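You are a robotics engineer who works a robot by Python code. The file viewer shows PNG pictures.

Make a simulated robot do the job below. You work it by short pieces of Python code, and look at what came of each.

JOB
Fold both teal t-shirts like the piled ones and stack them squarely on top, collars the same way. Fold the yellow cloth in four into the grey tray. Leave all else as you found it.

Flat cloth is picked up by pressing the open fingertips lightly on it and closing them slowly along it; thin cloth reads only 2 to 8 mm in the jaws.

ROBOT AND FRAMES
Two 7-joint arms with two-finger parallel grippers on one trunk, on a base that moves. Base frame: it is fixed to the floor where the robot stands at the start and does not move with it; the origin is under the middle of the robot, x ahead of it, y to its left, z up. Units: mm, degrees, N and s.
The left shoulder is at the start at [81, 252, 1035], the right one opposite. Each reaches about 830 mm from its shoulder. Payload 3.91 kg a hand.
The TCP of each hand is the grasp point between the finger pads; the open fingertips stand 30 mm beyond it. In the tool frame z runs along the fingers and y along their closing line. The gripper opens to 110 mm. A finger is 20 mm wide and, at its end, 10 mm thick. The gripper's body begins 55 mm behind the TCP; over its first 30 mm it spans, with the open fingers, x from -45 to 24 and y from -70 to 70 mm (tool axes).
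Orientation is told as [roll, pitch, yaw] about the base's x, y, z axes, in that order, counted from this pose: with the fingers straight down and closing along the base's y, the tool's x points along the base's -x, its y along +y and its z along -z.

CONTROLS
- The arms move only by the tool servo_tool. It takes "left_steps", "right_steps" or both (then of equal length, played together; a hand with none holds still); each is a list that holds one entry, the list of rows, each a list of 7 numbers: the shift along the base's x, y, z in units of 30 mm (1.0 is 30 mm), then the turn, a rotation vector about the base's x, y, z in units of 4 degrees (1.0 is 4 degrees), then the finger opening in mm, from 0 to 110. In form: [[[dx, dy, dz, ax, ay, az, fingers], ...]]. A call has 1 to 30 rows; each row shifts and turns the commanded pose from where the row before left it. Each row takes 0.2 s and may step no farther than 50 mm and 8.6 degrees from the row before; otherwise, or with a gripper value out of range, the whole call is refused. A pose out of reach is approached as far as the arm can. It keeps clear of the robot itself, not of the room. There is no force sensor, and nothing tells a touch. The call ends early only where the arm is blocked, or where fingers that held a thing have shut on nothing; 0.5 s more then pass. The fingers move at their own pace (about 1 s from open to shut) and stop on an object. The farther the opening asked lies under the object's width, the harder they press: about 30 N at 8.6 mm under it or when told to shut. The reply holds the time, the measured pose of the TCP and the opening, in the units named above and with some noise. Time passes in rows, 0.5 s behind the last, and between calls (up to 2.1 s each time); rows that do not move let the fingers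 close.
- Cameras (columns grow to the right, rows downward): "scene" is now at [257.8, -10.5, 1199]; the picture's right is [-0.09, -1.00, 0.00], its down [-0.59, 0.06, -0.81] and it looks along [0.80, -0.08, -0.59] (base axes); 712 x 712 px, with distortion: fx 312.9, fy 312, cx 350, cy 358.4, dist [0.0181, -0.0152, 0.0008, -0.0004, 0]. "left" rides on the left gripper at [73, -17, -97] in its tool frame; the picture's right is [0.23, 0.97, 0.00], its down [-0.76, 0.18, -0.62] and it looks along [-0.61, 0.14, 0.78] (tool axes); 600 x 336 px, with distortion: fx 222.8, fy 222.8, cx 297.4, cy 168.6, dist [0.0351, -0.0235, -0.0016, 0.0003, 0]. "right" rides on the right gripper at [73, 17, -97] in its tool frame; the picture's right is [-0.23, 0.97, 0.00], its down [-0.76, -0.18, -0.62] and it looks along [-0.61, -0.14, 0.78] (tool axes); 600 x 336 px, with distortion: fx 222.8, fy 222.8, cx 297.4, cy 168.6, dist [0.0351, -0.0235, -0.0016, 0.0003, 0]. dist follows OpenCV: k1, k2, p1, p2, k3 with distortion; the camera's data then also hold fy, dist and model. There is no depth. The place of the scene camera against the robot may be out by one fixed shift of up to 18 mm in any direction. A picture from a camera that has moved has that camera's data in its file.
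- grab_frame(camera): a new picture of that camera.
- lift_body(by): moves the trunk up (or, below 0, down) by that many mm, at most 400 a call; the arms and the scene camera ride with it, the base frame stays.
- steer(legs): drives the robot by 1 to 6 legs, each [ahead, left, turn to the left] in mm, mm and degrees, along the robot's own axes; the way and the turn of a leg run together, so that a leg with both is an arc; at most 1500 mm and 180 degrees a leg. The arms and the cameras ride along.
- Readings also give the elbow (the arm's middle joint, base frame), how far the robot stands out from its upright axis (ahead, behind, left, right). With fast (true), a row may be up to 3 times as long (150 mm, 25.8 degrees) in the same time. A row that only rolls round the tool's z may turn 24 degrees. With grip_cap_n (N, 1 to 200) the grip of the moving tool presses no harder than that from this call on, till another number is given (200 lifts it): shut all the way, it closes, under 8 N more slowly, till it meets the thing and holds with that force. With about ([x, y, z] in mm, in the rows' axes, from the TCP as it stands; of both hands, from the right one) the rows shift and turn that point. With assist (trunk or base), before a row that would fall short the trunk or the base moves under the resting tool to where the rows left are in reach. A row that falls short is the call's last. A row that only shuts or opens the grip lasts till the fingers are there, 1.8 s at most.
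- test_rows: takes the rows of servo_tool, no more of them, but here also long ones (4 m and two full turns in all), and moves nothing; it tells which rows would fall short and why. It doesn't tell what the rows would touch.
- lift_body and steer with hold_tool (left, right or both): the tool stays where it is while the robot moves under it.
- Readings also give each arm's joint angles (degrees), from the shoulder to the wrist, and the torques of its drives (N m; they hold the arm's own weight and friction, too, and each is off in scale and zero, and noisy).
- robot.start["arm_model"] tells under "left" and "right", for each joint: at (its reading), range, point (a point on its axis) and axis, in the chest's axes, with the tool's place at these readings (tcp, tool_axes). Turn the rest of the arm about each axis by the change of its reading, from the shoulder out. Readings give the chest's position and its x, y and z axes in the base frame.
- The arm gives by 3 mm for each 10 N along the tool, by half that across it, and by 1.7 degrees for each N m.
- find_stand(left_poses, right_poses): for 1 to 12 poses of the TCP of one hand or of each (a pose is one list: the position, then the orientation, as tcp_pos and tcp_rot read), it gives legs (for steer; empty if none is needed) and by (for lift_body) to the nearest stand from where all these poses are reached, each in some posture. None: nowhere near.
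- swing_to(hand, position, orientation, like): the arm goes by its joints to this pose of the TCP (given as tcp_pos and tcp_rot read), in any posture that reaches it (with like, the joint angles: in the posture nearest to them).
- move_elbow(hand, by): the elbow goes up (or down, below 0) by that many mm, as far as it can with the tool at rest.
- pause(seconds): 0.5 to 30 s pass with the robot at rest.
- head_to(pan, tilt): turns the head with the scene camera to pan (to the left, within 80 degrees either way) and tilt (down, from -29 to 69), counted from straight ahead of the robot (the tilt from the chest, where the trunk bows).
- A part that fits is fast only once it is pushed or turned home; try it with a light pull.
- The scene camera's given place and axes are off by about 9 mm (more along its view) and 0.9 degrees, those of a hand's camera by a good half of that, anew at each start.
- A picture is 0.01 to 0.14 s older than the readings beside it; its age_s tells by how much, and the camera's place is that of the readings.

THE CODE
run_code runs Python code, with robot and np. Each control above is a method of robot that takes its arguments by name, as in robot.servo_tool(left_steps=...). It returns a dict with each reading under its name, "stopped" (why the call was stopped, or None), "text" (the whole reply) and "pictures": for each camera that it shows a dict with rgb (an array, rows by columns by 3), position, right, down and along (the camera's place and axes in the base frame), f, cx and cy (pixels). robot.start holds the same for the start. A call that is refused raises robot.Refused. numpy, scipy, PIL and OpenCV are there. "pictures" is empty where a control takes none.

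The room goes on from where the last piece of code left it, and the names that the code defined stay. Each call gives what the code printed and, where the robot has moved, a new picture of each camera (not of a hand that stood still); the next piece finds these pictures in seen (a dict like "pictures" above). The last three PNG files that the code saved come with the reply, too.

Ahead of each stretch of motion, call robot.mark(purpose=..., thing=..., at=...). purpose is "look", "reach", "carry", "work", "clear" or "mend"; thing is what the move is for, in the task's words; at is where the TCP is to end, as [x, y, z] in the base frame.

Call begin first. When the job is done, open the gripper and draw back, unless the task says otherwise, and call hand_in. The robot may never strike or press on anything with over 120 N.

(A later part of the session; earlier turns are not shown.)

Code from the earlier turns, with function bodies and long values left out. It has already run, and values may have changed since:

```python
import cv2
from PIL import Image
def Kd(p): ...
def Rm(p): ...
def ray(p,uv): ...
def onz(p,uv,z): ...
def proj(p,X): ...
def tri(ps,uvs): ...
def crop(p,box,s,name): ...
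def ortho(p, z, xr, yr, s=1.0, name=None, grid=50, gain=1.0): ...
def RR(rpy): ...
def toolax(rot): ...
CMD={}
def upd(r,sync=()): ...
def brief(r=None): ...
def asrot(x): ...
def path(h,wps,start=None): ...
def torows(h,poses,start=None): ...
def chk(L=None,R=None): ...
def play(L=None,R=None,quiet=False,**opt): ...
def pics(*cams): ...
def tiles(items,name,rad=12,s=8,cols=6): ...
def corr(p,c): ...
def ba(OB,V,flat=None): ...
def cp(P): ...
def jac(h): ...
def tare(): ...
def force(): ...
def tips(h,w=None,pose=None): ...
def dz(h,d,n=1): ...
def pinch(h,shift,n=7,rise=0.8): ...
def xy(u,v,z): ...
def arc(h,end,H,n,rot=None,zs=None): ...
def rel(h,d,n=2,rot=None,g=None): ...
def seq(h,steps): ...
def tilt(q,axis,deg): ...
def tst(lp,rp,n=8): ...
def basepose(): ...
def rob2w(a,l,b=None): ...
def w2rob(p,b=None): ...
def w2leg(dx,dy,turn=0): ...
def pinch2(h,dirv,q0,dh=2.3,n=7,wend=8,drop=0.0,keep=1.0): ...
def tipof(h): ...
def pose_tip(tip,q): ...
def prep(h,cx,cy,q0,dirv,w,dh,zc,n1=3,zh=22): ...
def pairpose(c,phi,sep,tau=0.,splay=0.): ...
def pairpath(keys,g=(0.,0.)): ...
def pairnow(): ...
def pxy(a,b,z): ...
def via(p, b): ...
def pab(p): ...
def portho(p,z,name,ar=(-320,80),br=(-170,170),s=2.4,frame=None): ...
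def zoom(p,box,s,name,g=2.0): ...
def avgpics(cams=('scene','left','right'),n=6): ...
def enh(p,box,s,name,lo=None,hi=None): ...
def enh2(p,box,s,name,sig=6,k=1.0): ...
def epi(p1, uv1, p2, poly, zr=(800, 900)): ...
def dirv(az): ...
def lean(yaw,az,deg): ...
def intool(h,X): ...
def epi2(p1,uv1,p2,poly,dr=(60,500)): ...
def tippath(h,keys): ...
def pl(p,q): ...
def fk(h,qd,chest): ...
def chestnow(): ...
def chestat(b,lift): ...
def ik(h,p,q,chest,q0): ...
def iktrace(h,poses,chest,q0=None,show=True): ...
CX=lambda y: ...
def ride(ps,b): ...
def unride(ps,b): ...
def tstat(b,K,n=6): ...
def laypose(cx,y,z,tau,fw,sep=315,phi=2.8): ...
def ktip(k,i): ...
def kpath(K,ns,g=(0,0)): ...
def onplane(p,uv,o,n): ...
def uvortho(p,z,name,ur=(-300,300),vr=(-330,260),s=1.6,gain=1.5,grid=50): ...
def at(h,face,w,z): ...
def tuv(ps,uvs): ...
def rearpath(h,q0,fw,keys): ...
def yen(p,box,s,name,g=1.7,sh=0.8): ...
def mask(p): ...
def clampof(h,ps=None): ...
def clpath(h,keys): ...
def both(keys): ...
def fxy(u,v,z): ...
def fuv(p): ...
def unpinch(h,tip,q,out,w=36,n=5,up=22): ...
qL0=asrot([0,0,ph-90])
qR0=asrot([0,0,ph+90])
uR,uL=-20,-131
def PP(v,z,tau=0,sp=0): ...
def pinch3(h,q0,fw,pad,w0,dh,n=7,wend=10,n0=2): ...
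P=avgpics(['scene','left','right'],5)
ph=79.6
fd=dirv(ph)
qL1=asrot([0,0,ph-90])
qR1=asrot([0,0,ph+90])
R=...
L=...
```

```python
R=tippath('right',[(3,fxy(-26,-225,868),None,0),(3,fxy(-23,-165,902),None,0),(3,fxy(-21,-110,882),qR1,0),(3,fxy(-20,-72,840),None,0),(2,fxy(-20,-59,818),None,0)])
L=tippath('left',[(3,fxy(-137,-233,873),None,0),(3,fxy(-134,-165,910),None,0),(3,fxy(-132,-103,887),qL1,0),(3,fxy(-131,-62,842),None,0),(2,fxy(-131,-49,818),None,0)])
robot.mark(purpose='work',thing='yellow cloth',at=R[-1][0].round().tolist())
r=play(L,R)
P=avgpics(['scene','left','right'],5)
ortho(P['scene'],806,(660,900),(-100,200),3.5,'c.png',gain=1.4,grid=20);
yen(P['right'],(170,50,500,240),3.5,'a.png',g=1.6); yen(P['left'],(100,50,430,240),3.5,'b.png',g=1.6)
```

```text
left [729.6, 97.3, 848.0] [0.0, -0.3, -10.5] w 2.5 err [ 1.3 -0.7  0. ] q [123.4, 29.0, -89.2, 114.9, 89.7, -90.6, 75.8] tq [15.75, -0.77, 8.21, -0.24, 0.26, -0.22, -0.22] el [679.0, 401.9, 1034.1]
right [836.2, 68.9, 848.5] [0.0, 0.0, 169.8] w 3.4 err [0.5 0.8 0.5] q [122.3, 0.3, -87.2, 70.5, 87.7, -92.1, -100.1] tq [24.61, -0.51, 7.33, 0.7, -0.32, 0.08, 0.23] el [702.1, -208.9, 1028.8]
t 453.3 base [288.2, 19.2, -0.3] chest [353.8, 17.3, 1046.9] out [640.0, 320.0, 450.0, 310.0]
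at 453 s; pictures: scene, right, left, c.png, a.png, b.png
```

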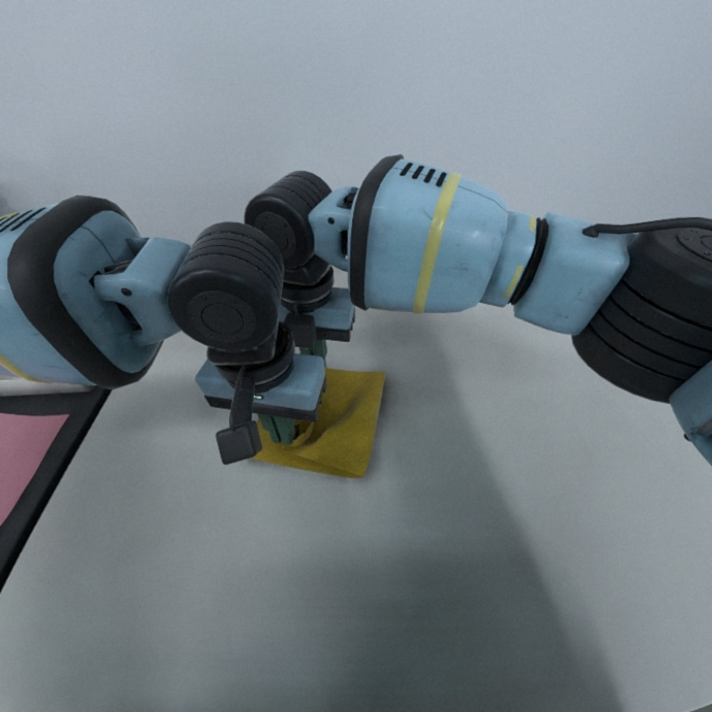

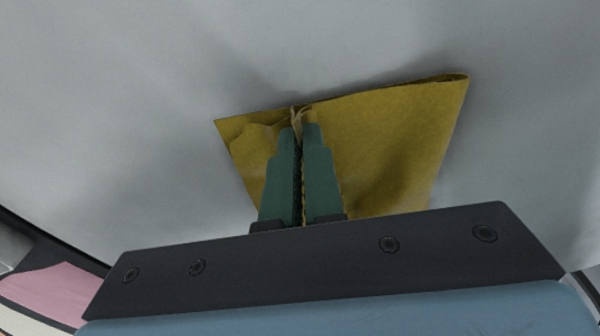

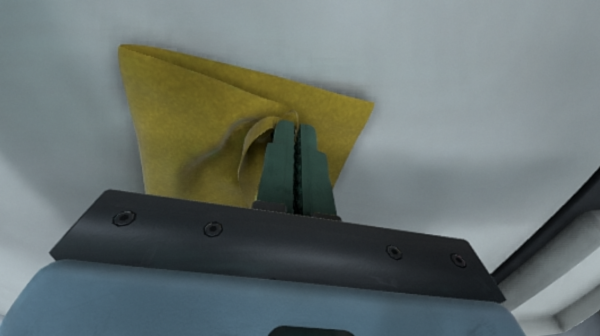

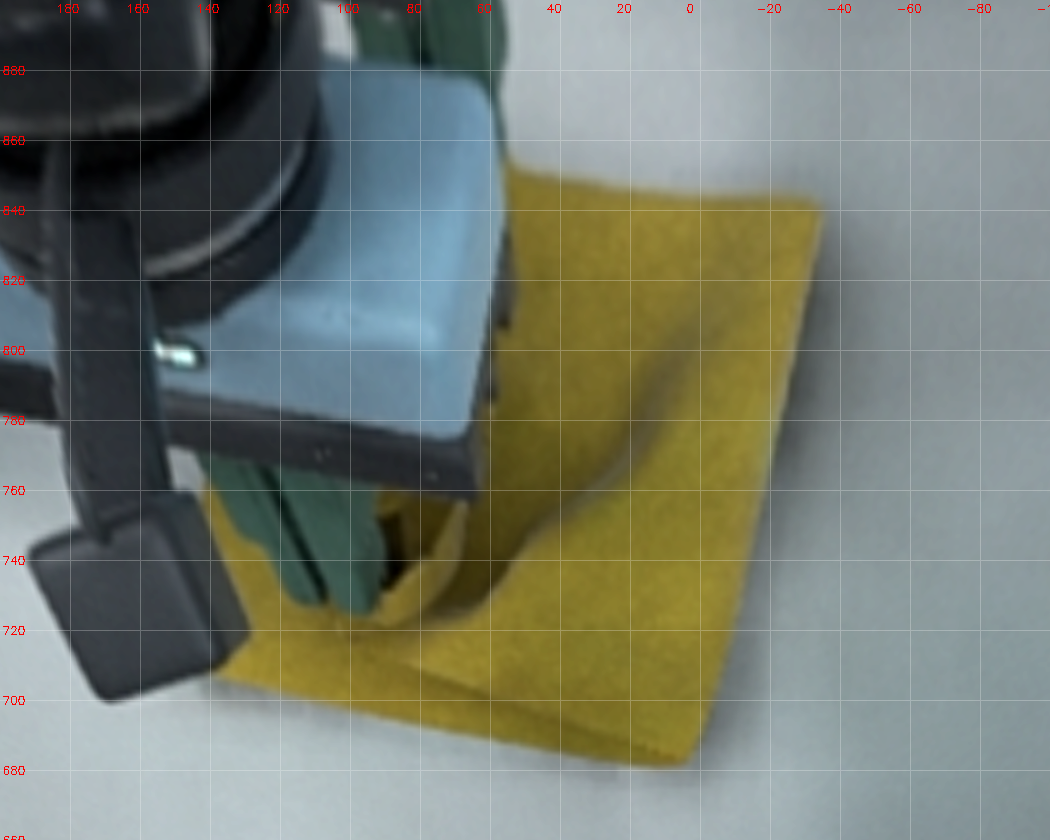

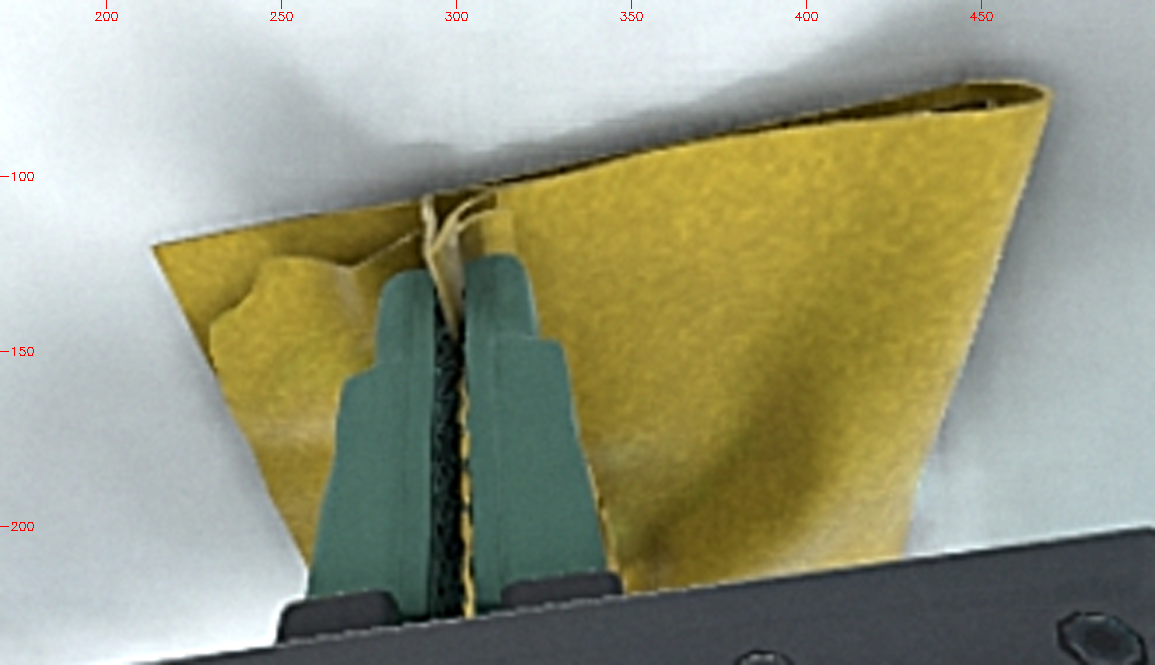

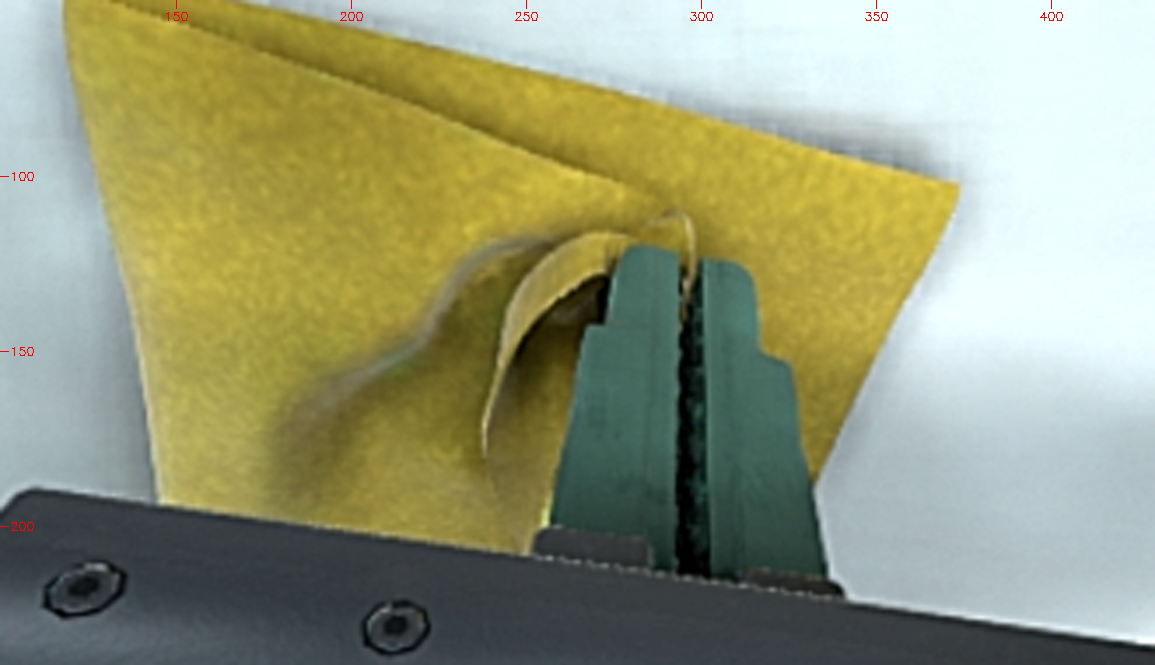

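```python
print('R end',fuv(onz(P['right'],[(213,120)],801)[0]),'fold',fuv(onz(P['right'],[(470,76)],809)[0]),fuv(onz(P['right'],[(428,205)],809)[0]))
print('L end',fuv(onz(P['left'],[(374,103)],805)[0]),'fold',fuv(onz(P['left'],[(118,46)],807)[0]),fuv(onz(P['left'],[(145,190)],809)[0]))
print('near edge top',[fuv(x).tolist() for x in onz(P['left'],[(170,60),(220,81),(270,101),(292,110)],809)])
print('near edge low',[fuv(x).tolist() for x in onz(P['left'],[(170,51),(250,70),(320,88)],806)])
print(tri([P['scene'],P['right']],[(385,372),(470,76)]),tri([P['scene'],P['left']],[(364,478),(118,46)]))
```

```text
R end [ -4.7   2.4 801. ] fold [  -9.5 -161.9  809. ] [-121.8 -152.9  809. ]
L end [-157.    -1.2  805. ] fold [-157.2 -156.2  807. ] [ -42.8 -162.7  809. ]
near edge top [[-156.6, -127.9, 809.0], [-151.0, -100.1, 809.0], [-145.3, -68.9, 809.0], [-142.4, -53.8, 809.0]]
near edge low [[-160.6, -128.6, 806.0], [-160.4, -83.4, 806.0], [-159.2, -39.2, 806.0]]
(array([831.9184794 , -32.55118059, 816.69675095]), [1.7106646259955476, 1.7106646259955942]) (array([680.16307888,   1.66698721, 811.87771035]), [2.032044974558033, 2.0320449745580498])
at 453 s; pictures: none, as the robot has not moved
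```

```python
R=rearpath('right',qR1,fd,[(2,fxy(-20,-54,812),2,0),(4,fxy(-20,-54,809),6,62),(2,fxy(-19,-42,807.5),6,58),(4,fxy(-16,-4,807.5),8,26),(3,fxy(-16,0,845),6,30)])
L=rearpath('left',qL1,fd,[(2,fxy(-131,-45,813),2,0),(4,fxy(-132,-46,810),6,56),(2,fxy(-135,-35,808),6,54),(4,fxy(-144,0,808),8,26),(3,fxy(-144,4,845),6,30)])
chk(L,R)
robot.mark(purpose='work',thing='yellow cloth',at=R[-1][0].round().tolist())
r=play(L,R)
P=avgpics(['scene','left','right'],5)
ortho(P['scene'],806,(660,900),(-100,200),3.5,'c.png',gain=1.4,grid=20);
yen(P['right'],(220,40,550,240),3.5,'a.png',g=1.6); yen(P['left'],(60,30,390,230),3.5,'b.png',g=1.6)
```

```text
left 15 max step 17.7 max turn 1.32
right 15 max step 17.7 max turn 1.32
every row is in reach
left [727.7, 163.2, 876.5] [6.2, -0.2, -10.6] w 30.0 err [ 0.5 -0.8  0.1] q [128.1, 37.2, -89.4, 119.7, 92.5, -96.9, 72.2] tq [15.44, -0.57, 8.22, -1.74, -0.15, -0.17, -0.15] el [655.9, 445.0, 1057.1]
right [853.1, 136.9, 877.3] [-6.1, -0.2, 169.7] w 29.8 err [ 0.7 -0.1  0.9] q [124.5, -10.7, -84.7, 54.2, 89.3, -88.9, -105.2] tq [24.06, -1.06, 6.37, 1.2, 0.04, 0.16, 0.22] el [691.1, -145.9, 1042.8]
t 456.9 base [288.2, 19.2, -0.3] chest [354.0, 17.2, 1046.9] out [660.0, 320.0, 490.0, 320.0]
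at 457 s; pictures: scene, right, left, c.png, a.png, b.png
```

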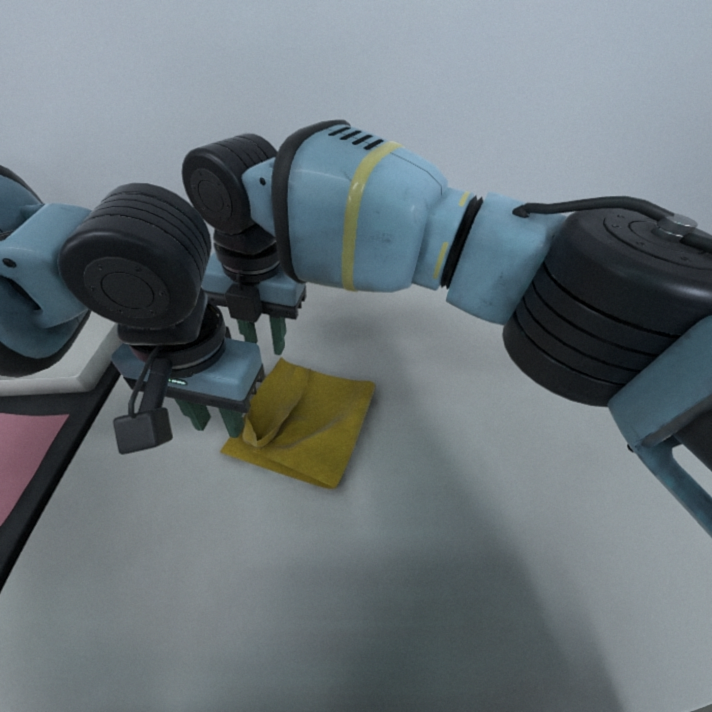

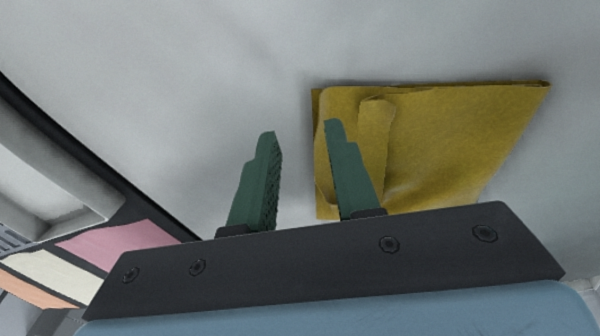

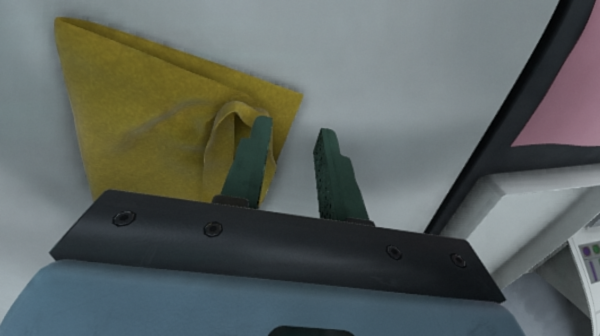

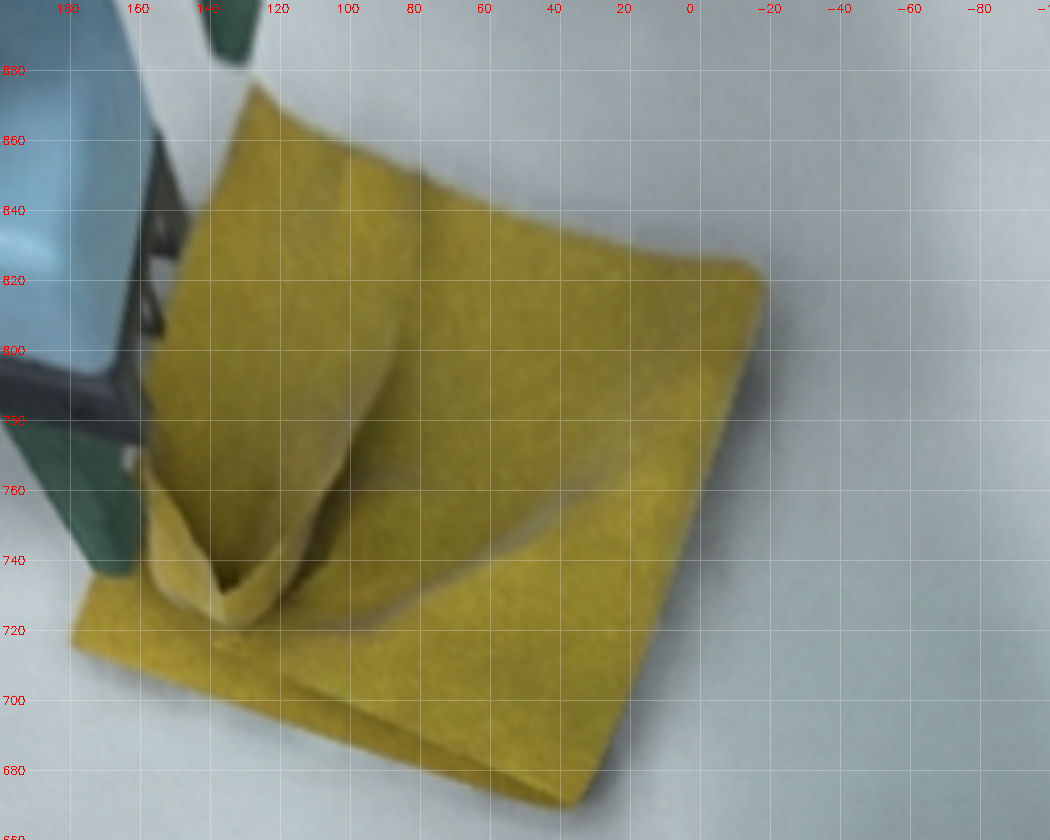

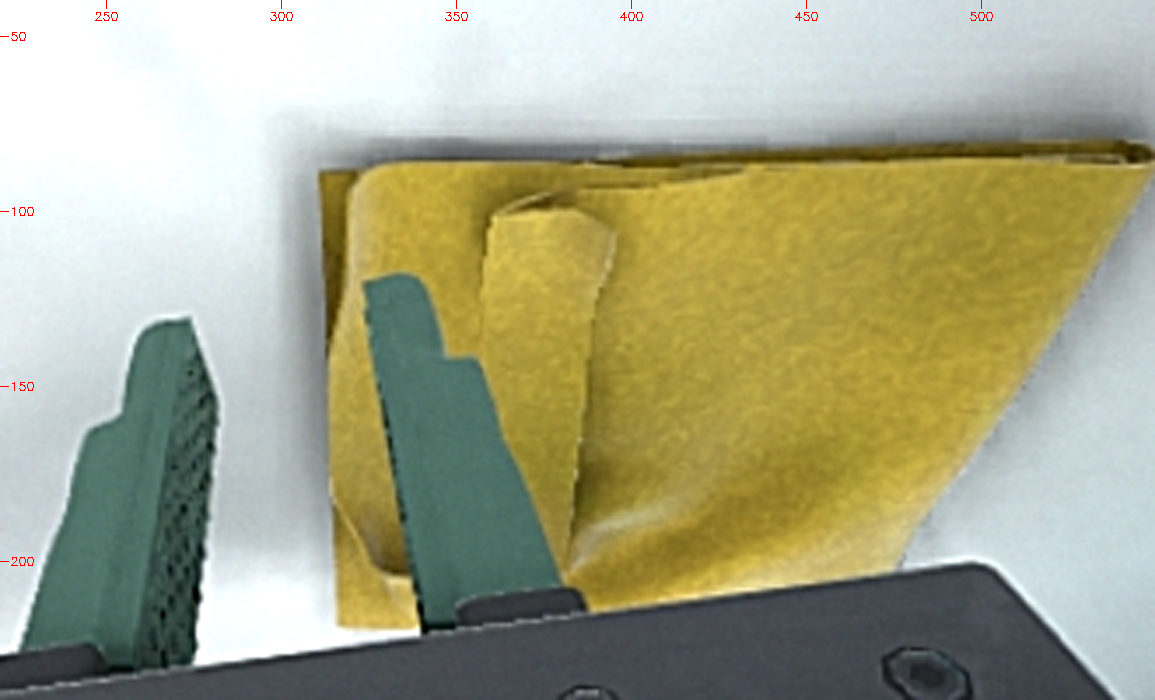

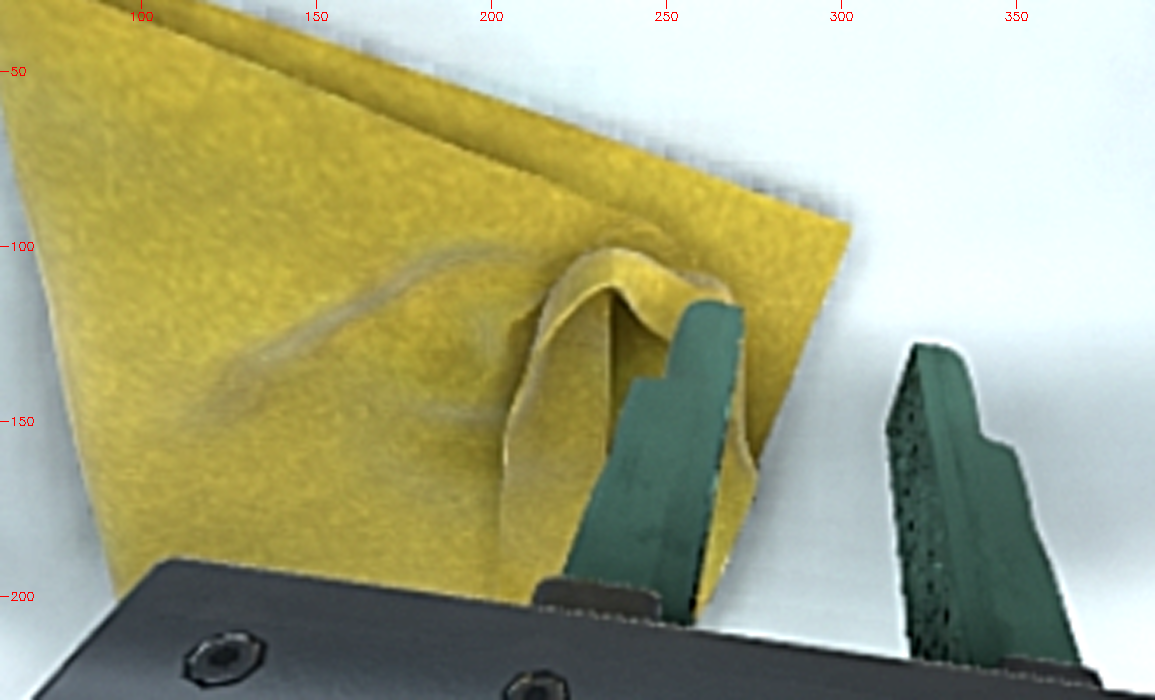

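```python
P=avgpics(['scene','left','right'],8)
A=onz(P['right'],[(311,88)],801)[0]; B=onz(P['left'],[(303,94)],805)[0]; print(A,B,np.degrees(np.arctan2(*(B-A)[[1,0]])))
ph=np.degrees(np.arctan2(*(B-A)[[1,0]]))-90; FO=np.r_[A[:2],0]; fd=dirv(ph); fu=dirv(ph-90)
def fortho(p,z,ur,vr,s,name,gain=1.5,grid=20):
    us=np.arange(ur[1],ur[0],-1/s); vs=np.arange(vr[1],vr[0],-1/s); UU,VV=np.meshgrid(us,vs,indexing='ij')
    X=FO+UU[...,None]*fu+VV[...,None]*fd+[0,0,z]; px=proj(p,X.reshape(-1,3)).astype(np.float32)
    c=(X.reshape(-1,3)-np.array(p['position']))@Rm(p); bad=(c[:,2]<1)|((c[:,0]**2+c[:,1]**2)>3.2*c[:,2]**2); px[bad]=-10
    im=cv2.remap(np.ascontiguousarray(p['rgb']),px[:,0].reshape(UU.shape),px[:,1].reshape(UU.shape),cv2.INTER_CUBIC); im=np.clip(im*float(gain),0,255).astype(np.uint8); ov=im.copy()
    gu=np.arange(np.ceil(ur[0]/grid)*grid,ur[1],grid); gv=np.arange(np.ceil(vr[0]/grid)*grid,vr[1],grid)
    for g in gu: cv2.line(ov,(0,int((ur[1]-g)*s)),(im.shape[1],int((ur[1]-g)*s)),(255,255,255),1)
    for g in gv: cv2.line(ov,(int((vr[1]-g)*s),0),(int((vr[1]-g)*s),im.shape[0]),(255,255,255),1)
    im=cv2.addWeighted(im,.7,ov,.3,0)
    for g in gu: cv2.putText(im,str(int(g)),(2,int((ur[1]-g)*s)+4),0,0.4,(255,0,0),1)
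    for g in gv: cv2.putText(im,str(int(g)),(int((vr[1]-g)*s)-12,12),0,0.4,(255,0,0),1)
    Image.fromarray(im).save(name)
fortho(P['right'],808,(-190,30),(-190,30),4.3,'a.png'); fortho(P['left'],808,(-190,30),(-190,30),4.3,'b.png'); fortho(P['scene'],808,(-190,30),(-190,30),4.3,'c.png')
```

```text
[864.12003685 132.22548913 801.        ] [717.89979229 177.28058891 805.        ] 162.8742732814155
at 457 s; pictures: a.png, b.png, c.png
```

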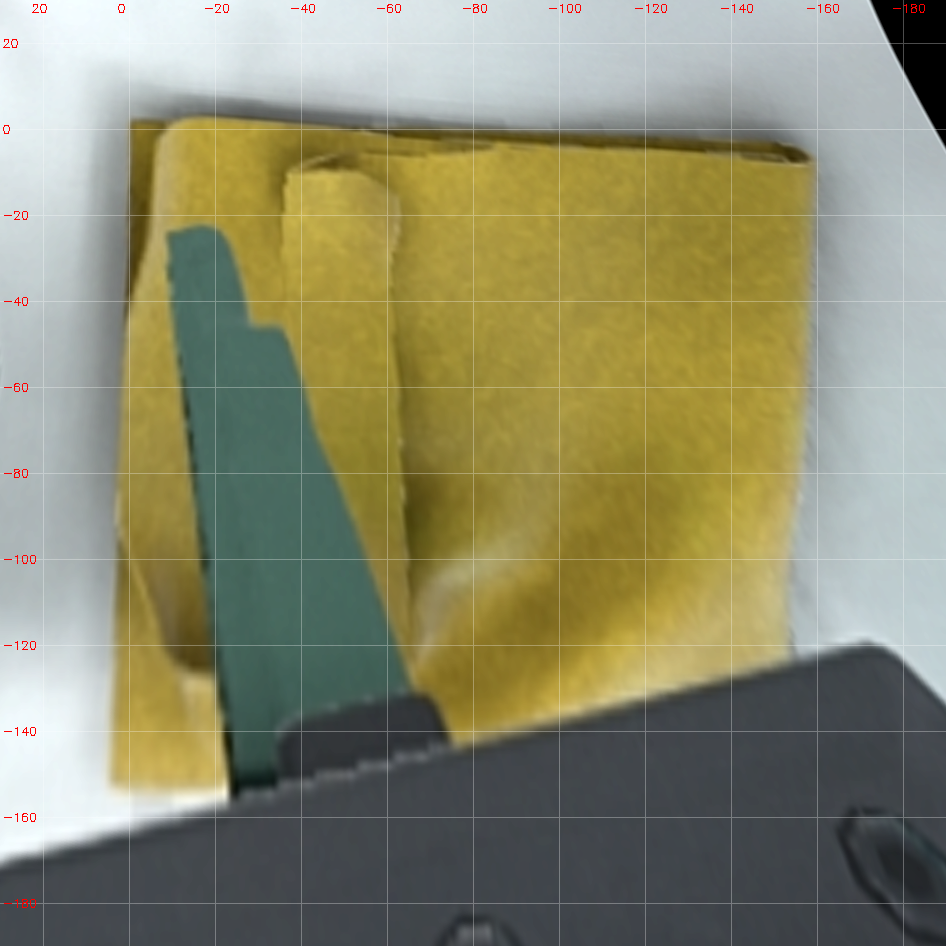

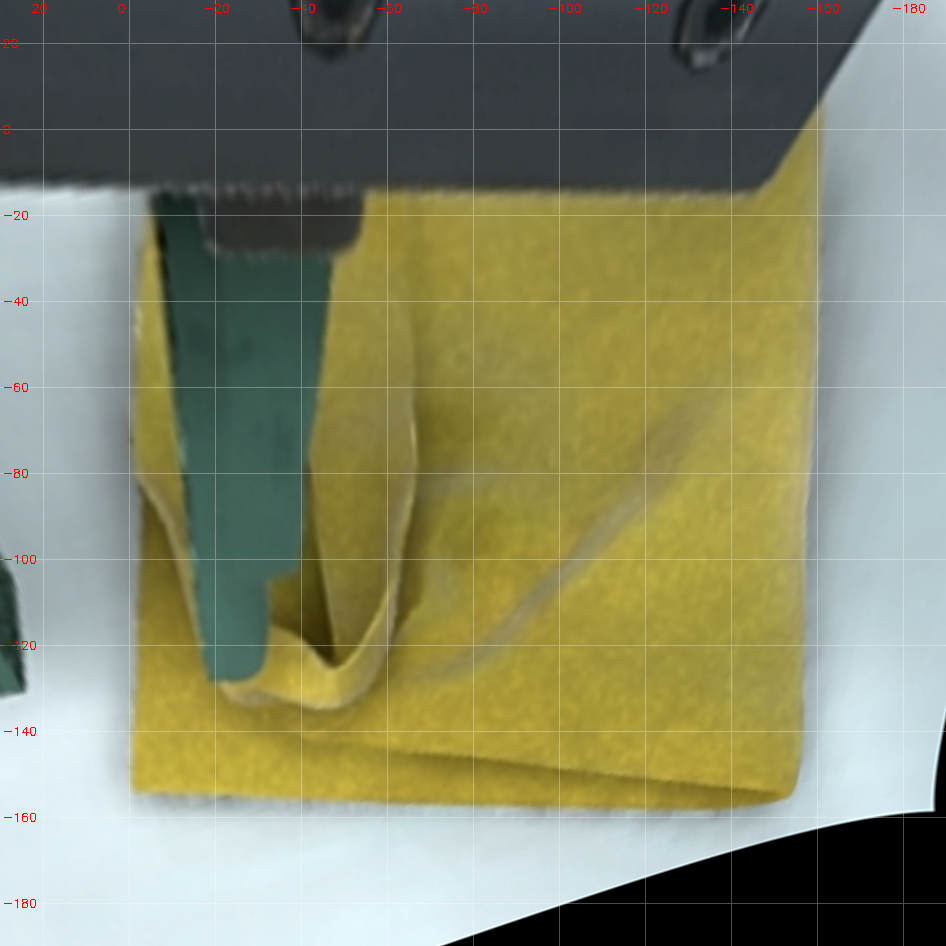

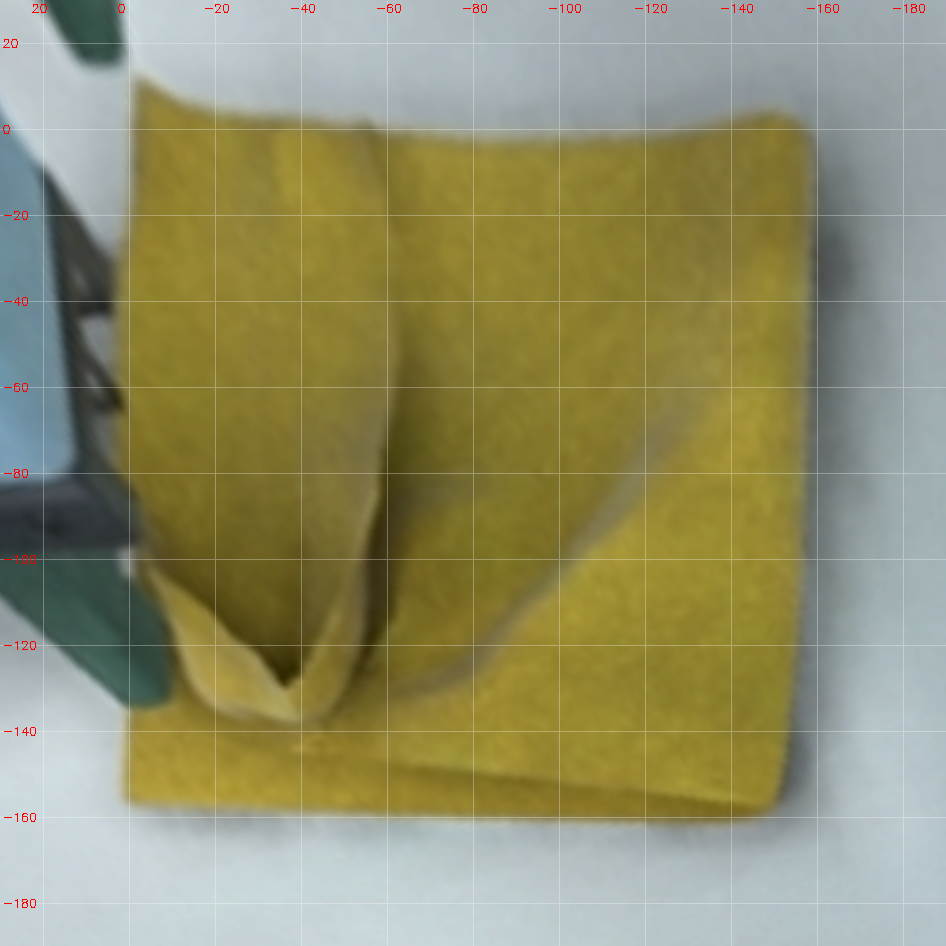

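```python
def gpts(ps):
    p,q,g=ps; T=toolax(q); pts=[]
    for x in np.linspace(-45,24,6):
        for y in np.linspace(-70,70,11):
            for z in(-55,-70,-85,-110): pts.append((x,y,z))
    for z in np.arange(-130,-300,-20):
        for a in np.arange(0,360,30): pts.append((48*np.cos(np.radians(a)),48*np.sin(np.radians(a)),z))
    for z in np.linspace(-55,30,8):
        for x in(-10,10):
            for y in(-g/2-12,-g/2,g/2,g/2+12): pts.append((x,y,z))
    for x in(55,95):
        for y in(-40,0,40):
            for z in(-80,-120): pts.append((x,y,z))
    return p+np.array(pts,float)@T.T
from scipy.spatial import cKDTree
def gap(L,R):
    n=max(len(L),len(R)); L=L+[L[-1]]*(n-len(L)); R=R+[R[-1]]*(n-len(R))
    return [round(cKDTree(gpts(a)).query(gpts(b))[0].min()) for a,b in zip(L,R)]
qpin=lean(ph+90,ph,36); qst=lean(ph-180,ph+180,20)
R=tippath('right',[(5,fxy(-35,-85,862),lean(ph+93,ph,22),14),(5,fxy(-74,-121,832),qpin,0),(3,fxy(-75,-121,805),qpin,0)])
L=tippath('left',[(7,fxy(-125,5,868),lean(-55,ph+180,8),50),(6,fxy(-75,-60,858),qst,72),(3,fxy(-71,-88,832),qst,72),(3,fxy(-71,-89,806),qst,72)])
print(gap(L,R)); chk(L,R); print(gpts(R[-1])[:,2].min(),gpts(R[-1])[:264,2].min())
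```

```text
[29, 24, 22, 24, 28, 31, 37, 47, 54, 58, 55, 54, 56, 44, 30, 19, 14, 15, 18]
left 19 max step 17.4 max turn 8.88
right 13 max step 25.2 max turn 3.28
Traceback (most recent call last):
  File "code238", line 22, in <module>
    print(gap(L,R)); chk(L,R); print(gpts(R[-1])[:,2].min(),gpts(R[-1])[:264,2].min())
                     ~~~^^^^^
  File "code8", line 47, in chk
    print(robot.test_rows(**kw)['text'])
          ~~~~~~~~~~~~~~~^^^^^^
Refused: give rows for one hand, or as many for the one as for the other
at 457 s; pictures: none, as the robot has not moved
```

```python
def pad2(L,R):
    n=max(len(L),len(R)); return L+[L[-1]]*(n-len(L)),R+[R[-1]]*(n-len(R))
qpin=lean(ph+90,ph,38); qst=lean(ph-180,ph+180,21)
R=tippath('right',[(5,fxy(-35,-85,862),lean(ph+93,ph,22),14),(5,fxy(-74,-122,832),qpin,0),(3,fxy(-75,-122,805),qpin,0)])
L=tippath('left',[(7,fxy(-130,8,868),lean(-58,ph+180,9),50),(7,fxy(-75,-58,858),qst,72),(3,fxy(-71,-86,832),qst,72),(3,fxy(-71,-87,806.5),qst,72)])
L,R=pad2(L,R)
print(gap(L,R)); chk(L,R); print(gpts(R[-1])[:,2].min(),gpts(R[-1])[:264,2].min())
```

```text
[30, 26, 26, 30, 35, 40, 48, 58, 66, 71, 69, 67, 67, 63, 50, 36, 26, 22, 22, 25]
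left 20 max step 15.600000000000001 max turn 7.2
right 20 max step 25.2 max turn 3.28
every row is in reach
797.6120622960923 828.8846107837754
at 457 s; pictures: scene
```

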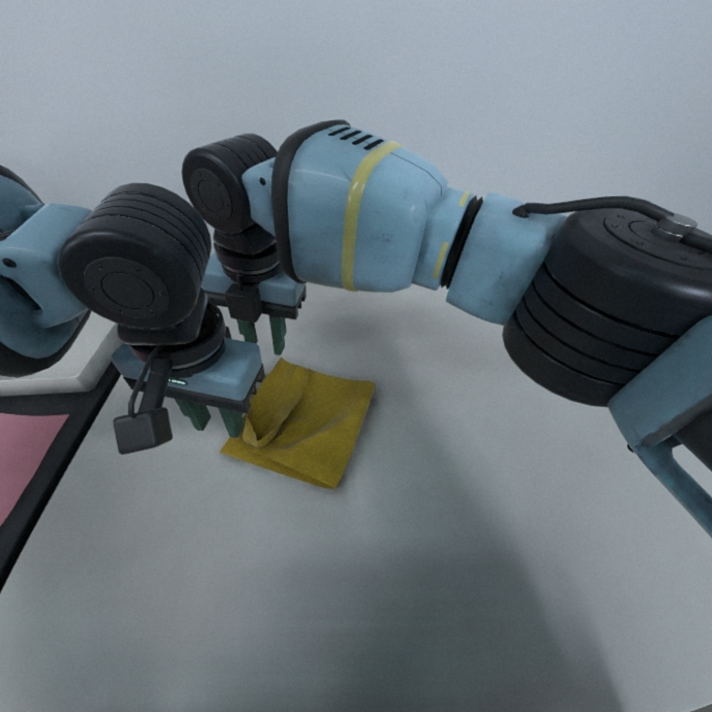

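```python
robot.mark(purpose='mend',thing='yellow cloth',at=L[-1][0].round().tolist())
r=play(L,R)
P=avgpics(['scene','left','right'],4)
yen(P['left'],(130,20,470,230),3.4,'b.png',g=1.6)
```

```text
left [774.6, 80.1, 835.0] [0.2, -21.1, -107.1] w 72.0 err [ 0.8 -0.2  0.5] q [113.4, 33.2, -81.2, 104.3, 94.9, -78.1, -37.3] tq [17.14, -0.32, 8.33, -0.47, 0.32, 0.08, -0.27] el [664.0, 423.8, 987.7]
right [751.9, 20.5, 832.6] [-38.5, 0.0, 162.6] w 0.0 err [0.8 0.4 4. ] q [105.4, 32.7, -79.8, 118.3, 69.1, -59.4, -78.1] tq [16.18, -1.04, 4.69, 2.16, 0.37, -0.34, 0.17] el [649.9, -392.0, 949.0]
t 461.3 base [288.2, 19.2, -0.3] chest [353.5, 17.2, 1048.0] out [560.0, 320.0, 480.0, 470.0]
at 461 s; pictures: scene, right, left, b.png
```

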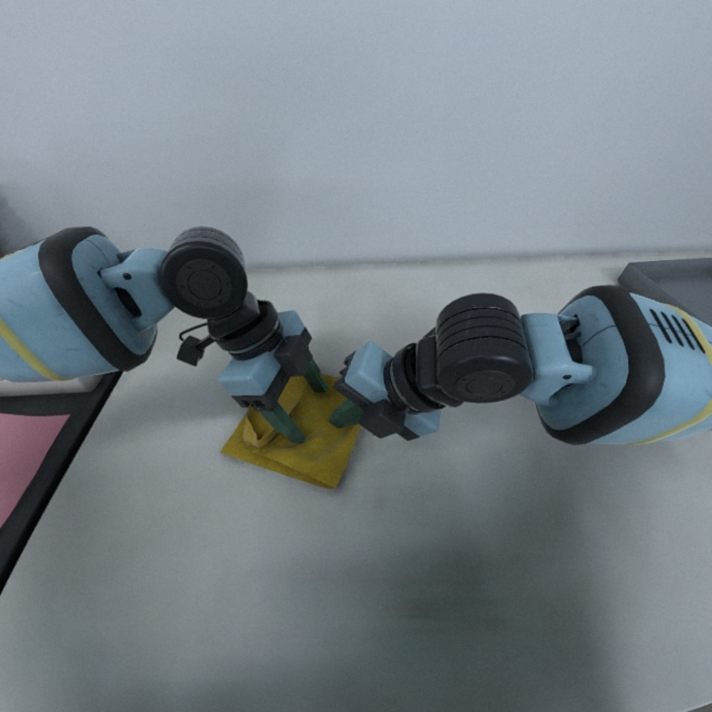

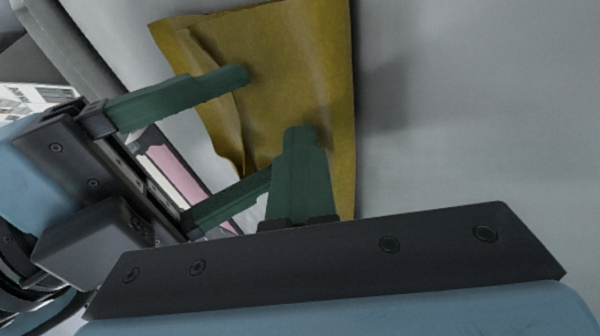

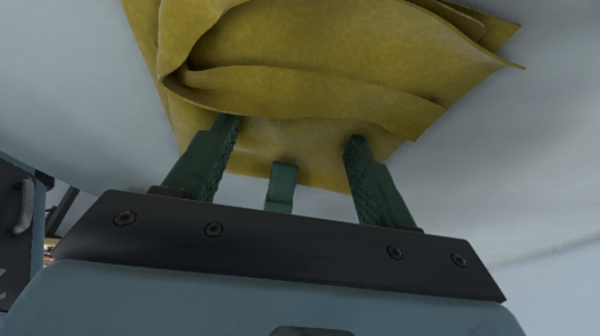

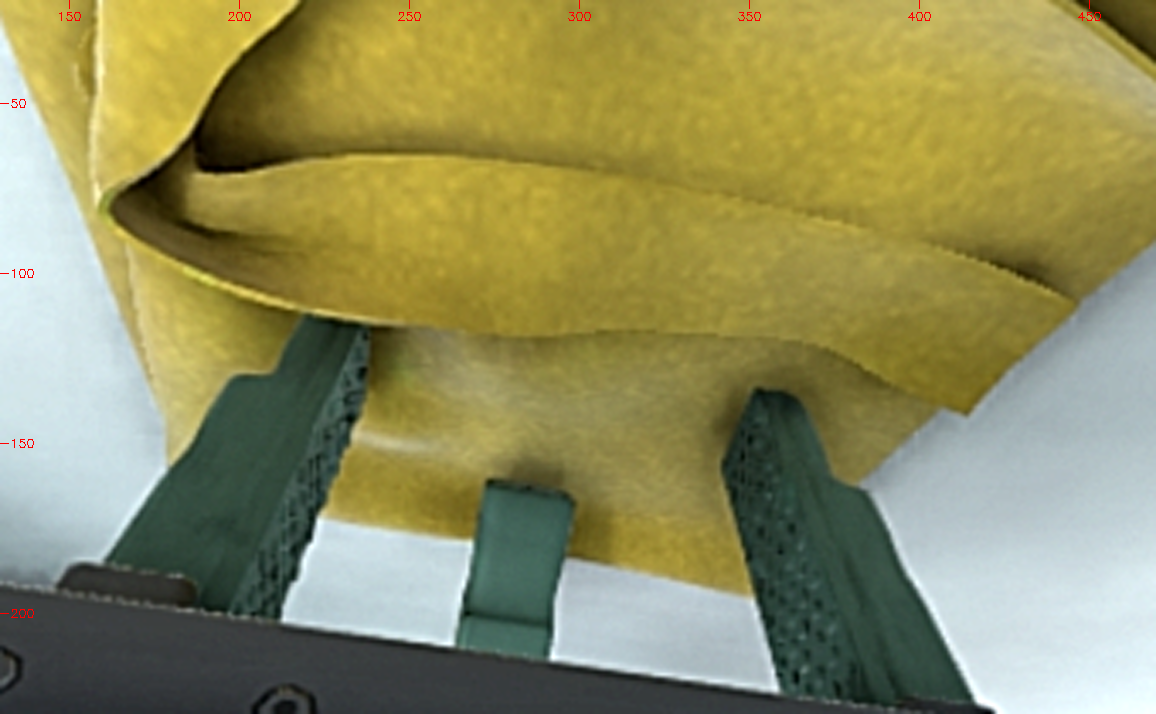

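```python
L=tippath('left',[(4,fxy(-73,-58,806.3),qst,78),(5,fxy(-79,-20,806.3),qst,96),(3,fxy(-81,4,806.3),qst,102),(4,fxy(-81,10,850),qst,102)])
chk(L)
robot.mark(purpose='mend',thing='yellow cloth',at=L[-1][0].round().tolist())
r=play(L)
P=avgpics(['scene','left','right'],5)
yen(P['left'],(130,60,470,260),3.4,'b.png',g=1.6)
fortho(P['scene'],806,(-190,30),(-190,30),4.3,'c.png')
```

```text
left 16 max step 16.5 max turn 0.0
every row is in reach
left [792.9, 175.6, 878.2] [0.2, -21.2, -107.3] w 102.8 err [ 0.1 -0.3  0.2] q [115.8, 45.3, -76.5, 103.9, 102.3, -84.8, -48.6] tq [16.51, 0.68, 8.55, -0.36, 0.29, 0.2, -0.24] el [626.9, 483.1, 1009.0]
right [751.0, 21.2, 832.5] [-38.6, -0.2, 162.7] w 0.0 err [-0.1  1.1  3.9] q [105.4, 32.7, -79.8, 118.3, 69.2, -59.3, -78.2] tq [16.89, 0.03, 4.95, 1.68, 0.13, -0.68, 0.18] el [649.9, -392.0, 949.0]
t 465.0 base [288.2, 19.2, -0.3] chest [353.4, 17.4, 1048.0] out [580.0, 320.0, 540.0, 470.0]
at 465 s; pictures: scene, left, b.png, c.png
```

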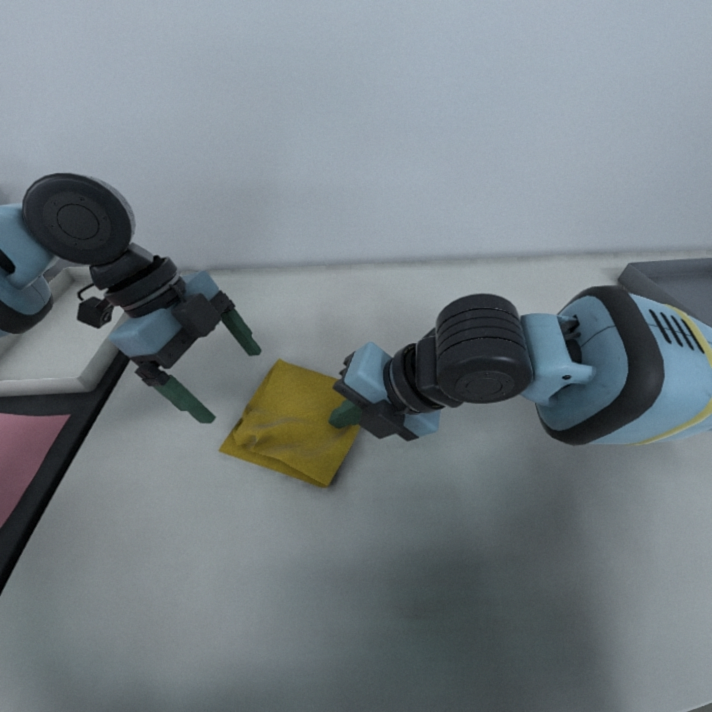

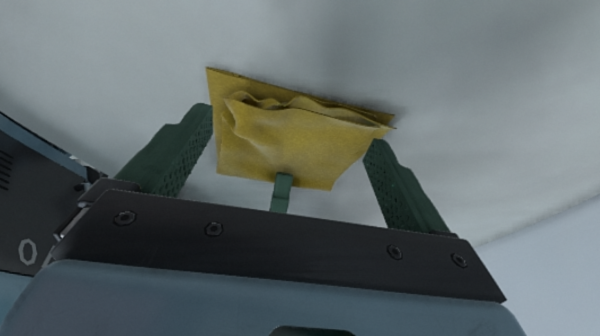

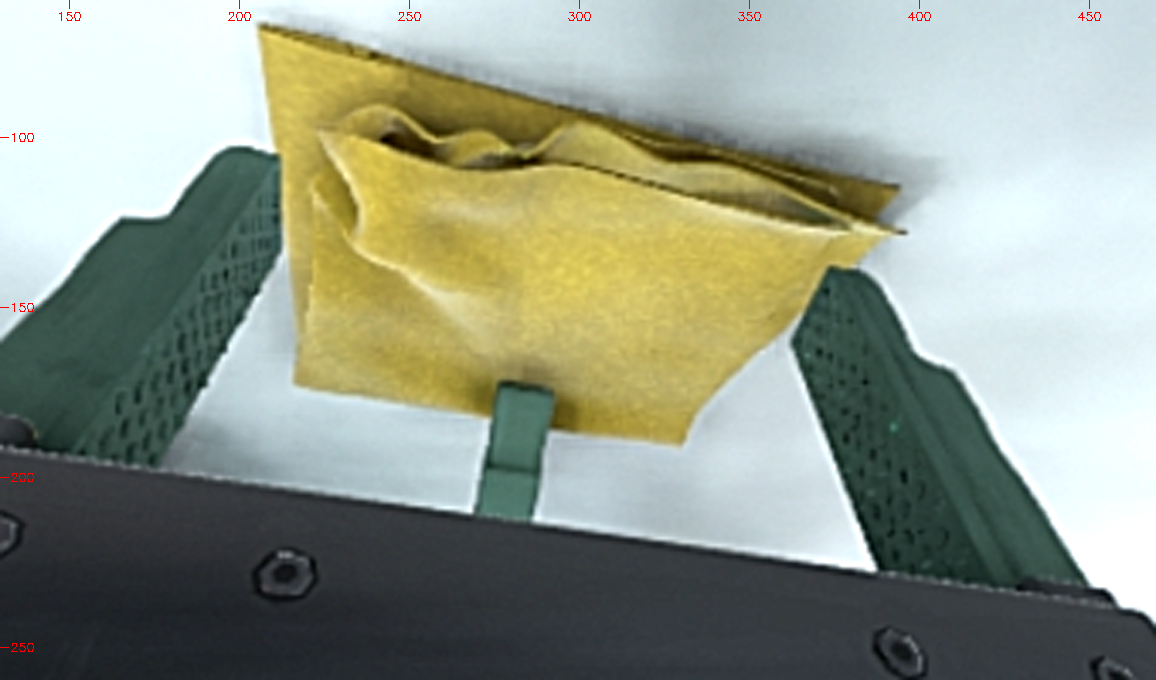

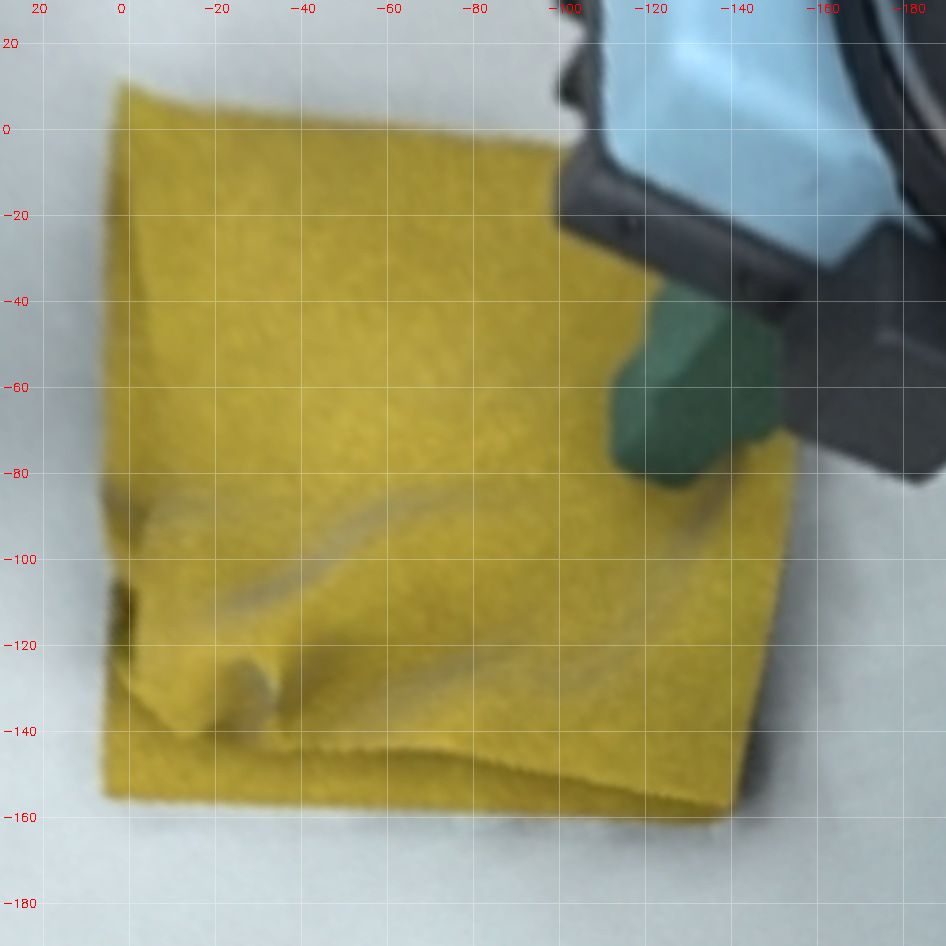

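```python
ks=[(5,fxy(-68,-46,832),qst,46),(3,fxy(-68,-50,805.8),qst,44)]
for k in range(1,8): w=44+62*k/7; ks.append((1,fxy(-68-(w-44)/2,-50+k,805.8),qst,w))
ks+=[(1,fxy(-99,-43,806.2),qst,106),(4,fxy(-105,-35,852),qst,106)]
L=tippath('left',ks); print(gap(L,[CMD['right']])); chk(L)
robot.mark(purpose='mend',thing='yellow cloth',at=L[-1][0].round().tolist())
r=play(L)
P=avgpics(['scene','left','right'],5)
yen(P['left'],(160,0,500,220),3.4,'b.png',g=1.6)
fortho(P['scene'],806,(-190,30),(-190,30),4.3,'c.png')
```

```text
[105, 90, 78, 68, 62, 57, 54, 54, 56, 58, 59, 60, 61, 62, 63, 63, 64, 66, 71, 80]
left 20 max step 18.9 max turn 0.0
every row is in reach
left [757.7, 140.0, 879.7] [0.1, -21.2, -107.0] w 106.2 err [ 1.1  0.  -0.3] q [116.8, 43.4, -77.5, 111.3, 101.3, -82.4, -39.3] tq [15.81, -0.68, 8.08, -0.31, 0.29, 0.22, -0.28] el [635.2, 475.0, 1010.1]
right [751.0, 21.2, 832.5] [-38.6, 0.0, 162.9] w 0.0 err [-0.1  1.1  3.9] q [105.6, 32.7, -79.7, 118.4, 69.3, -59.4, -78.3] tq [16.55, 0.0, 4.94, 1.05, -0.08, -0.62, 0.19] el [650.0, -392.1, 947.9]
t 469.9 base [288.2, 19.2, -0.3] chest [353.5, 17.4, 1046.8] out [540.0, 320.0, 530.0, 470.0]
at 470 s; pictures: scene, left, b.png, c.png
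```

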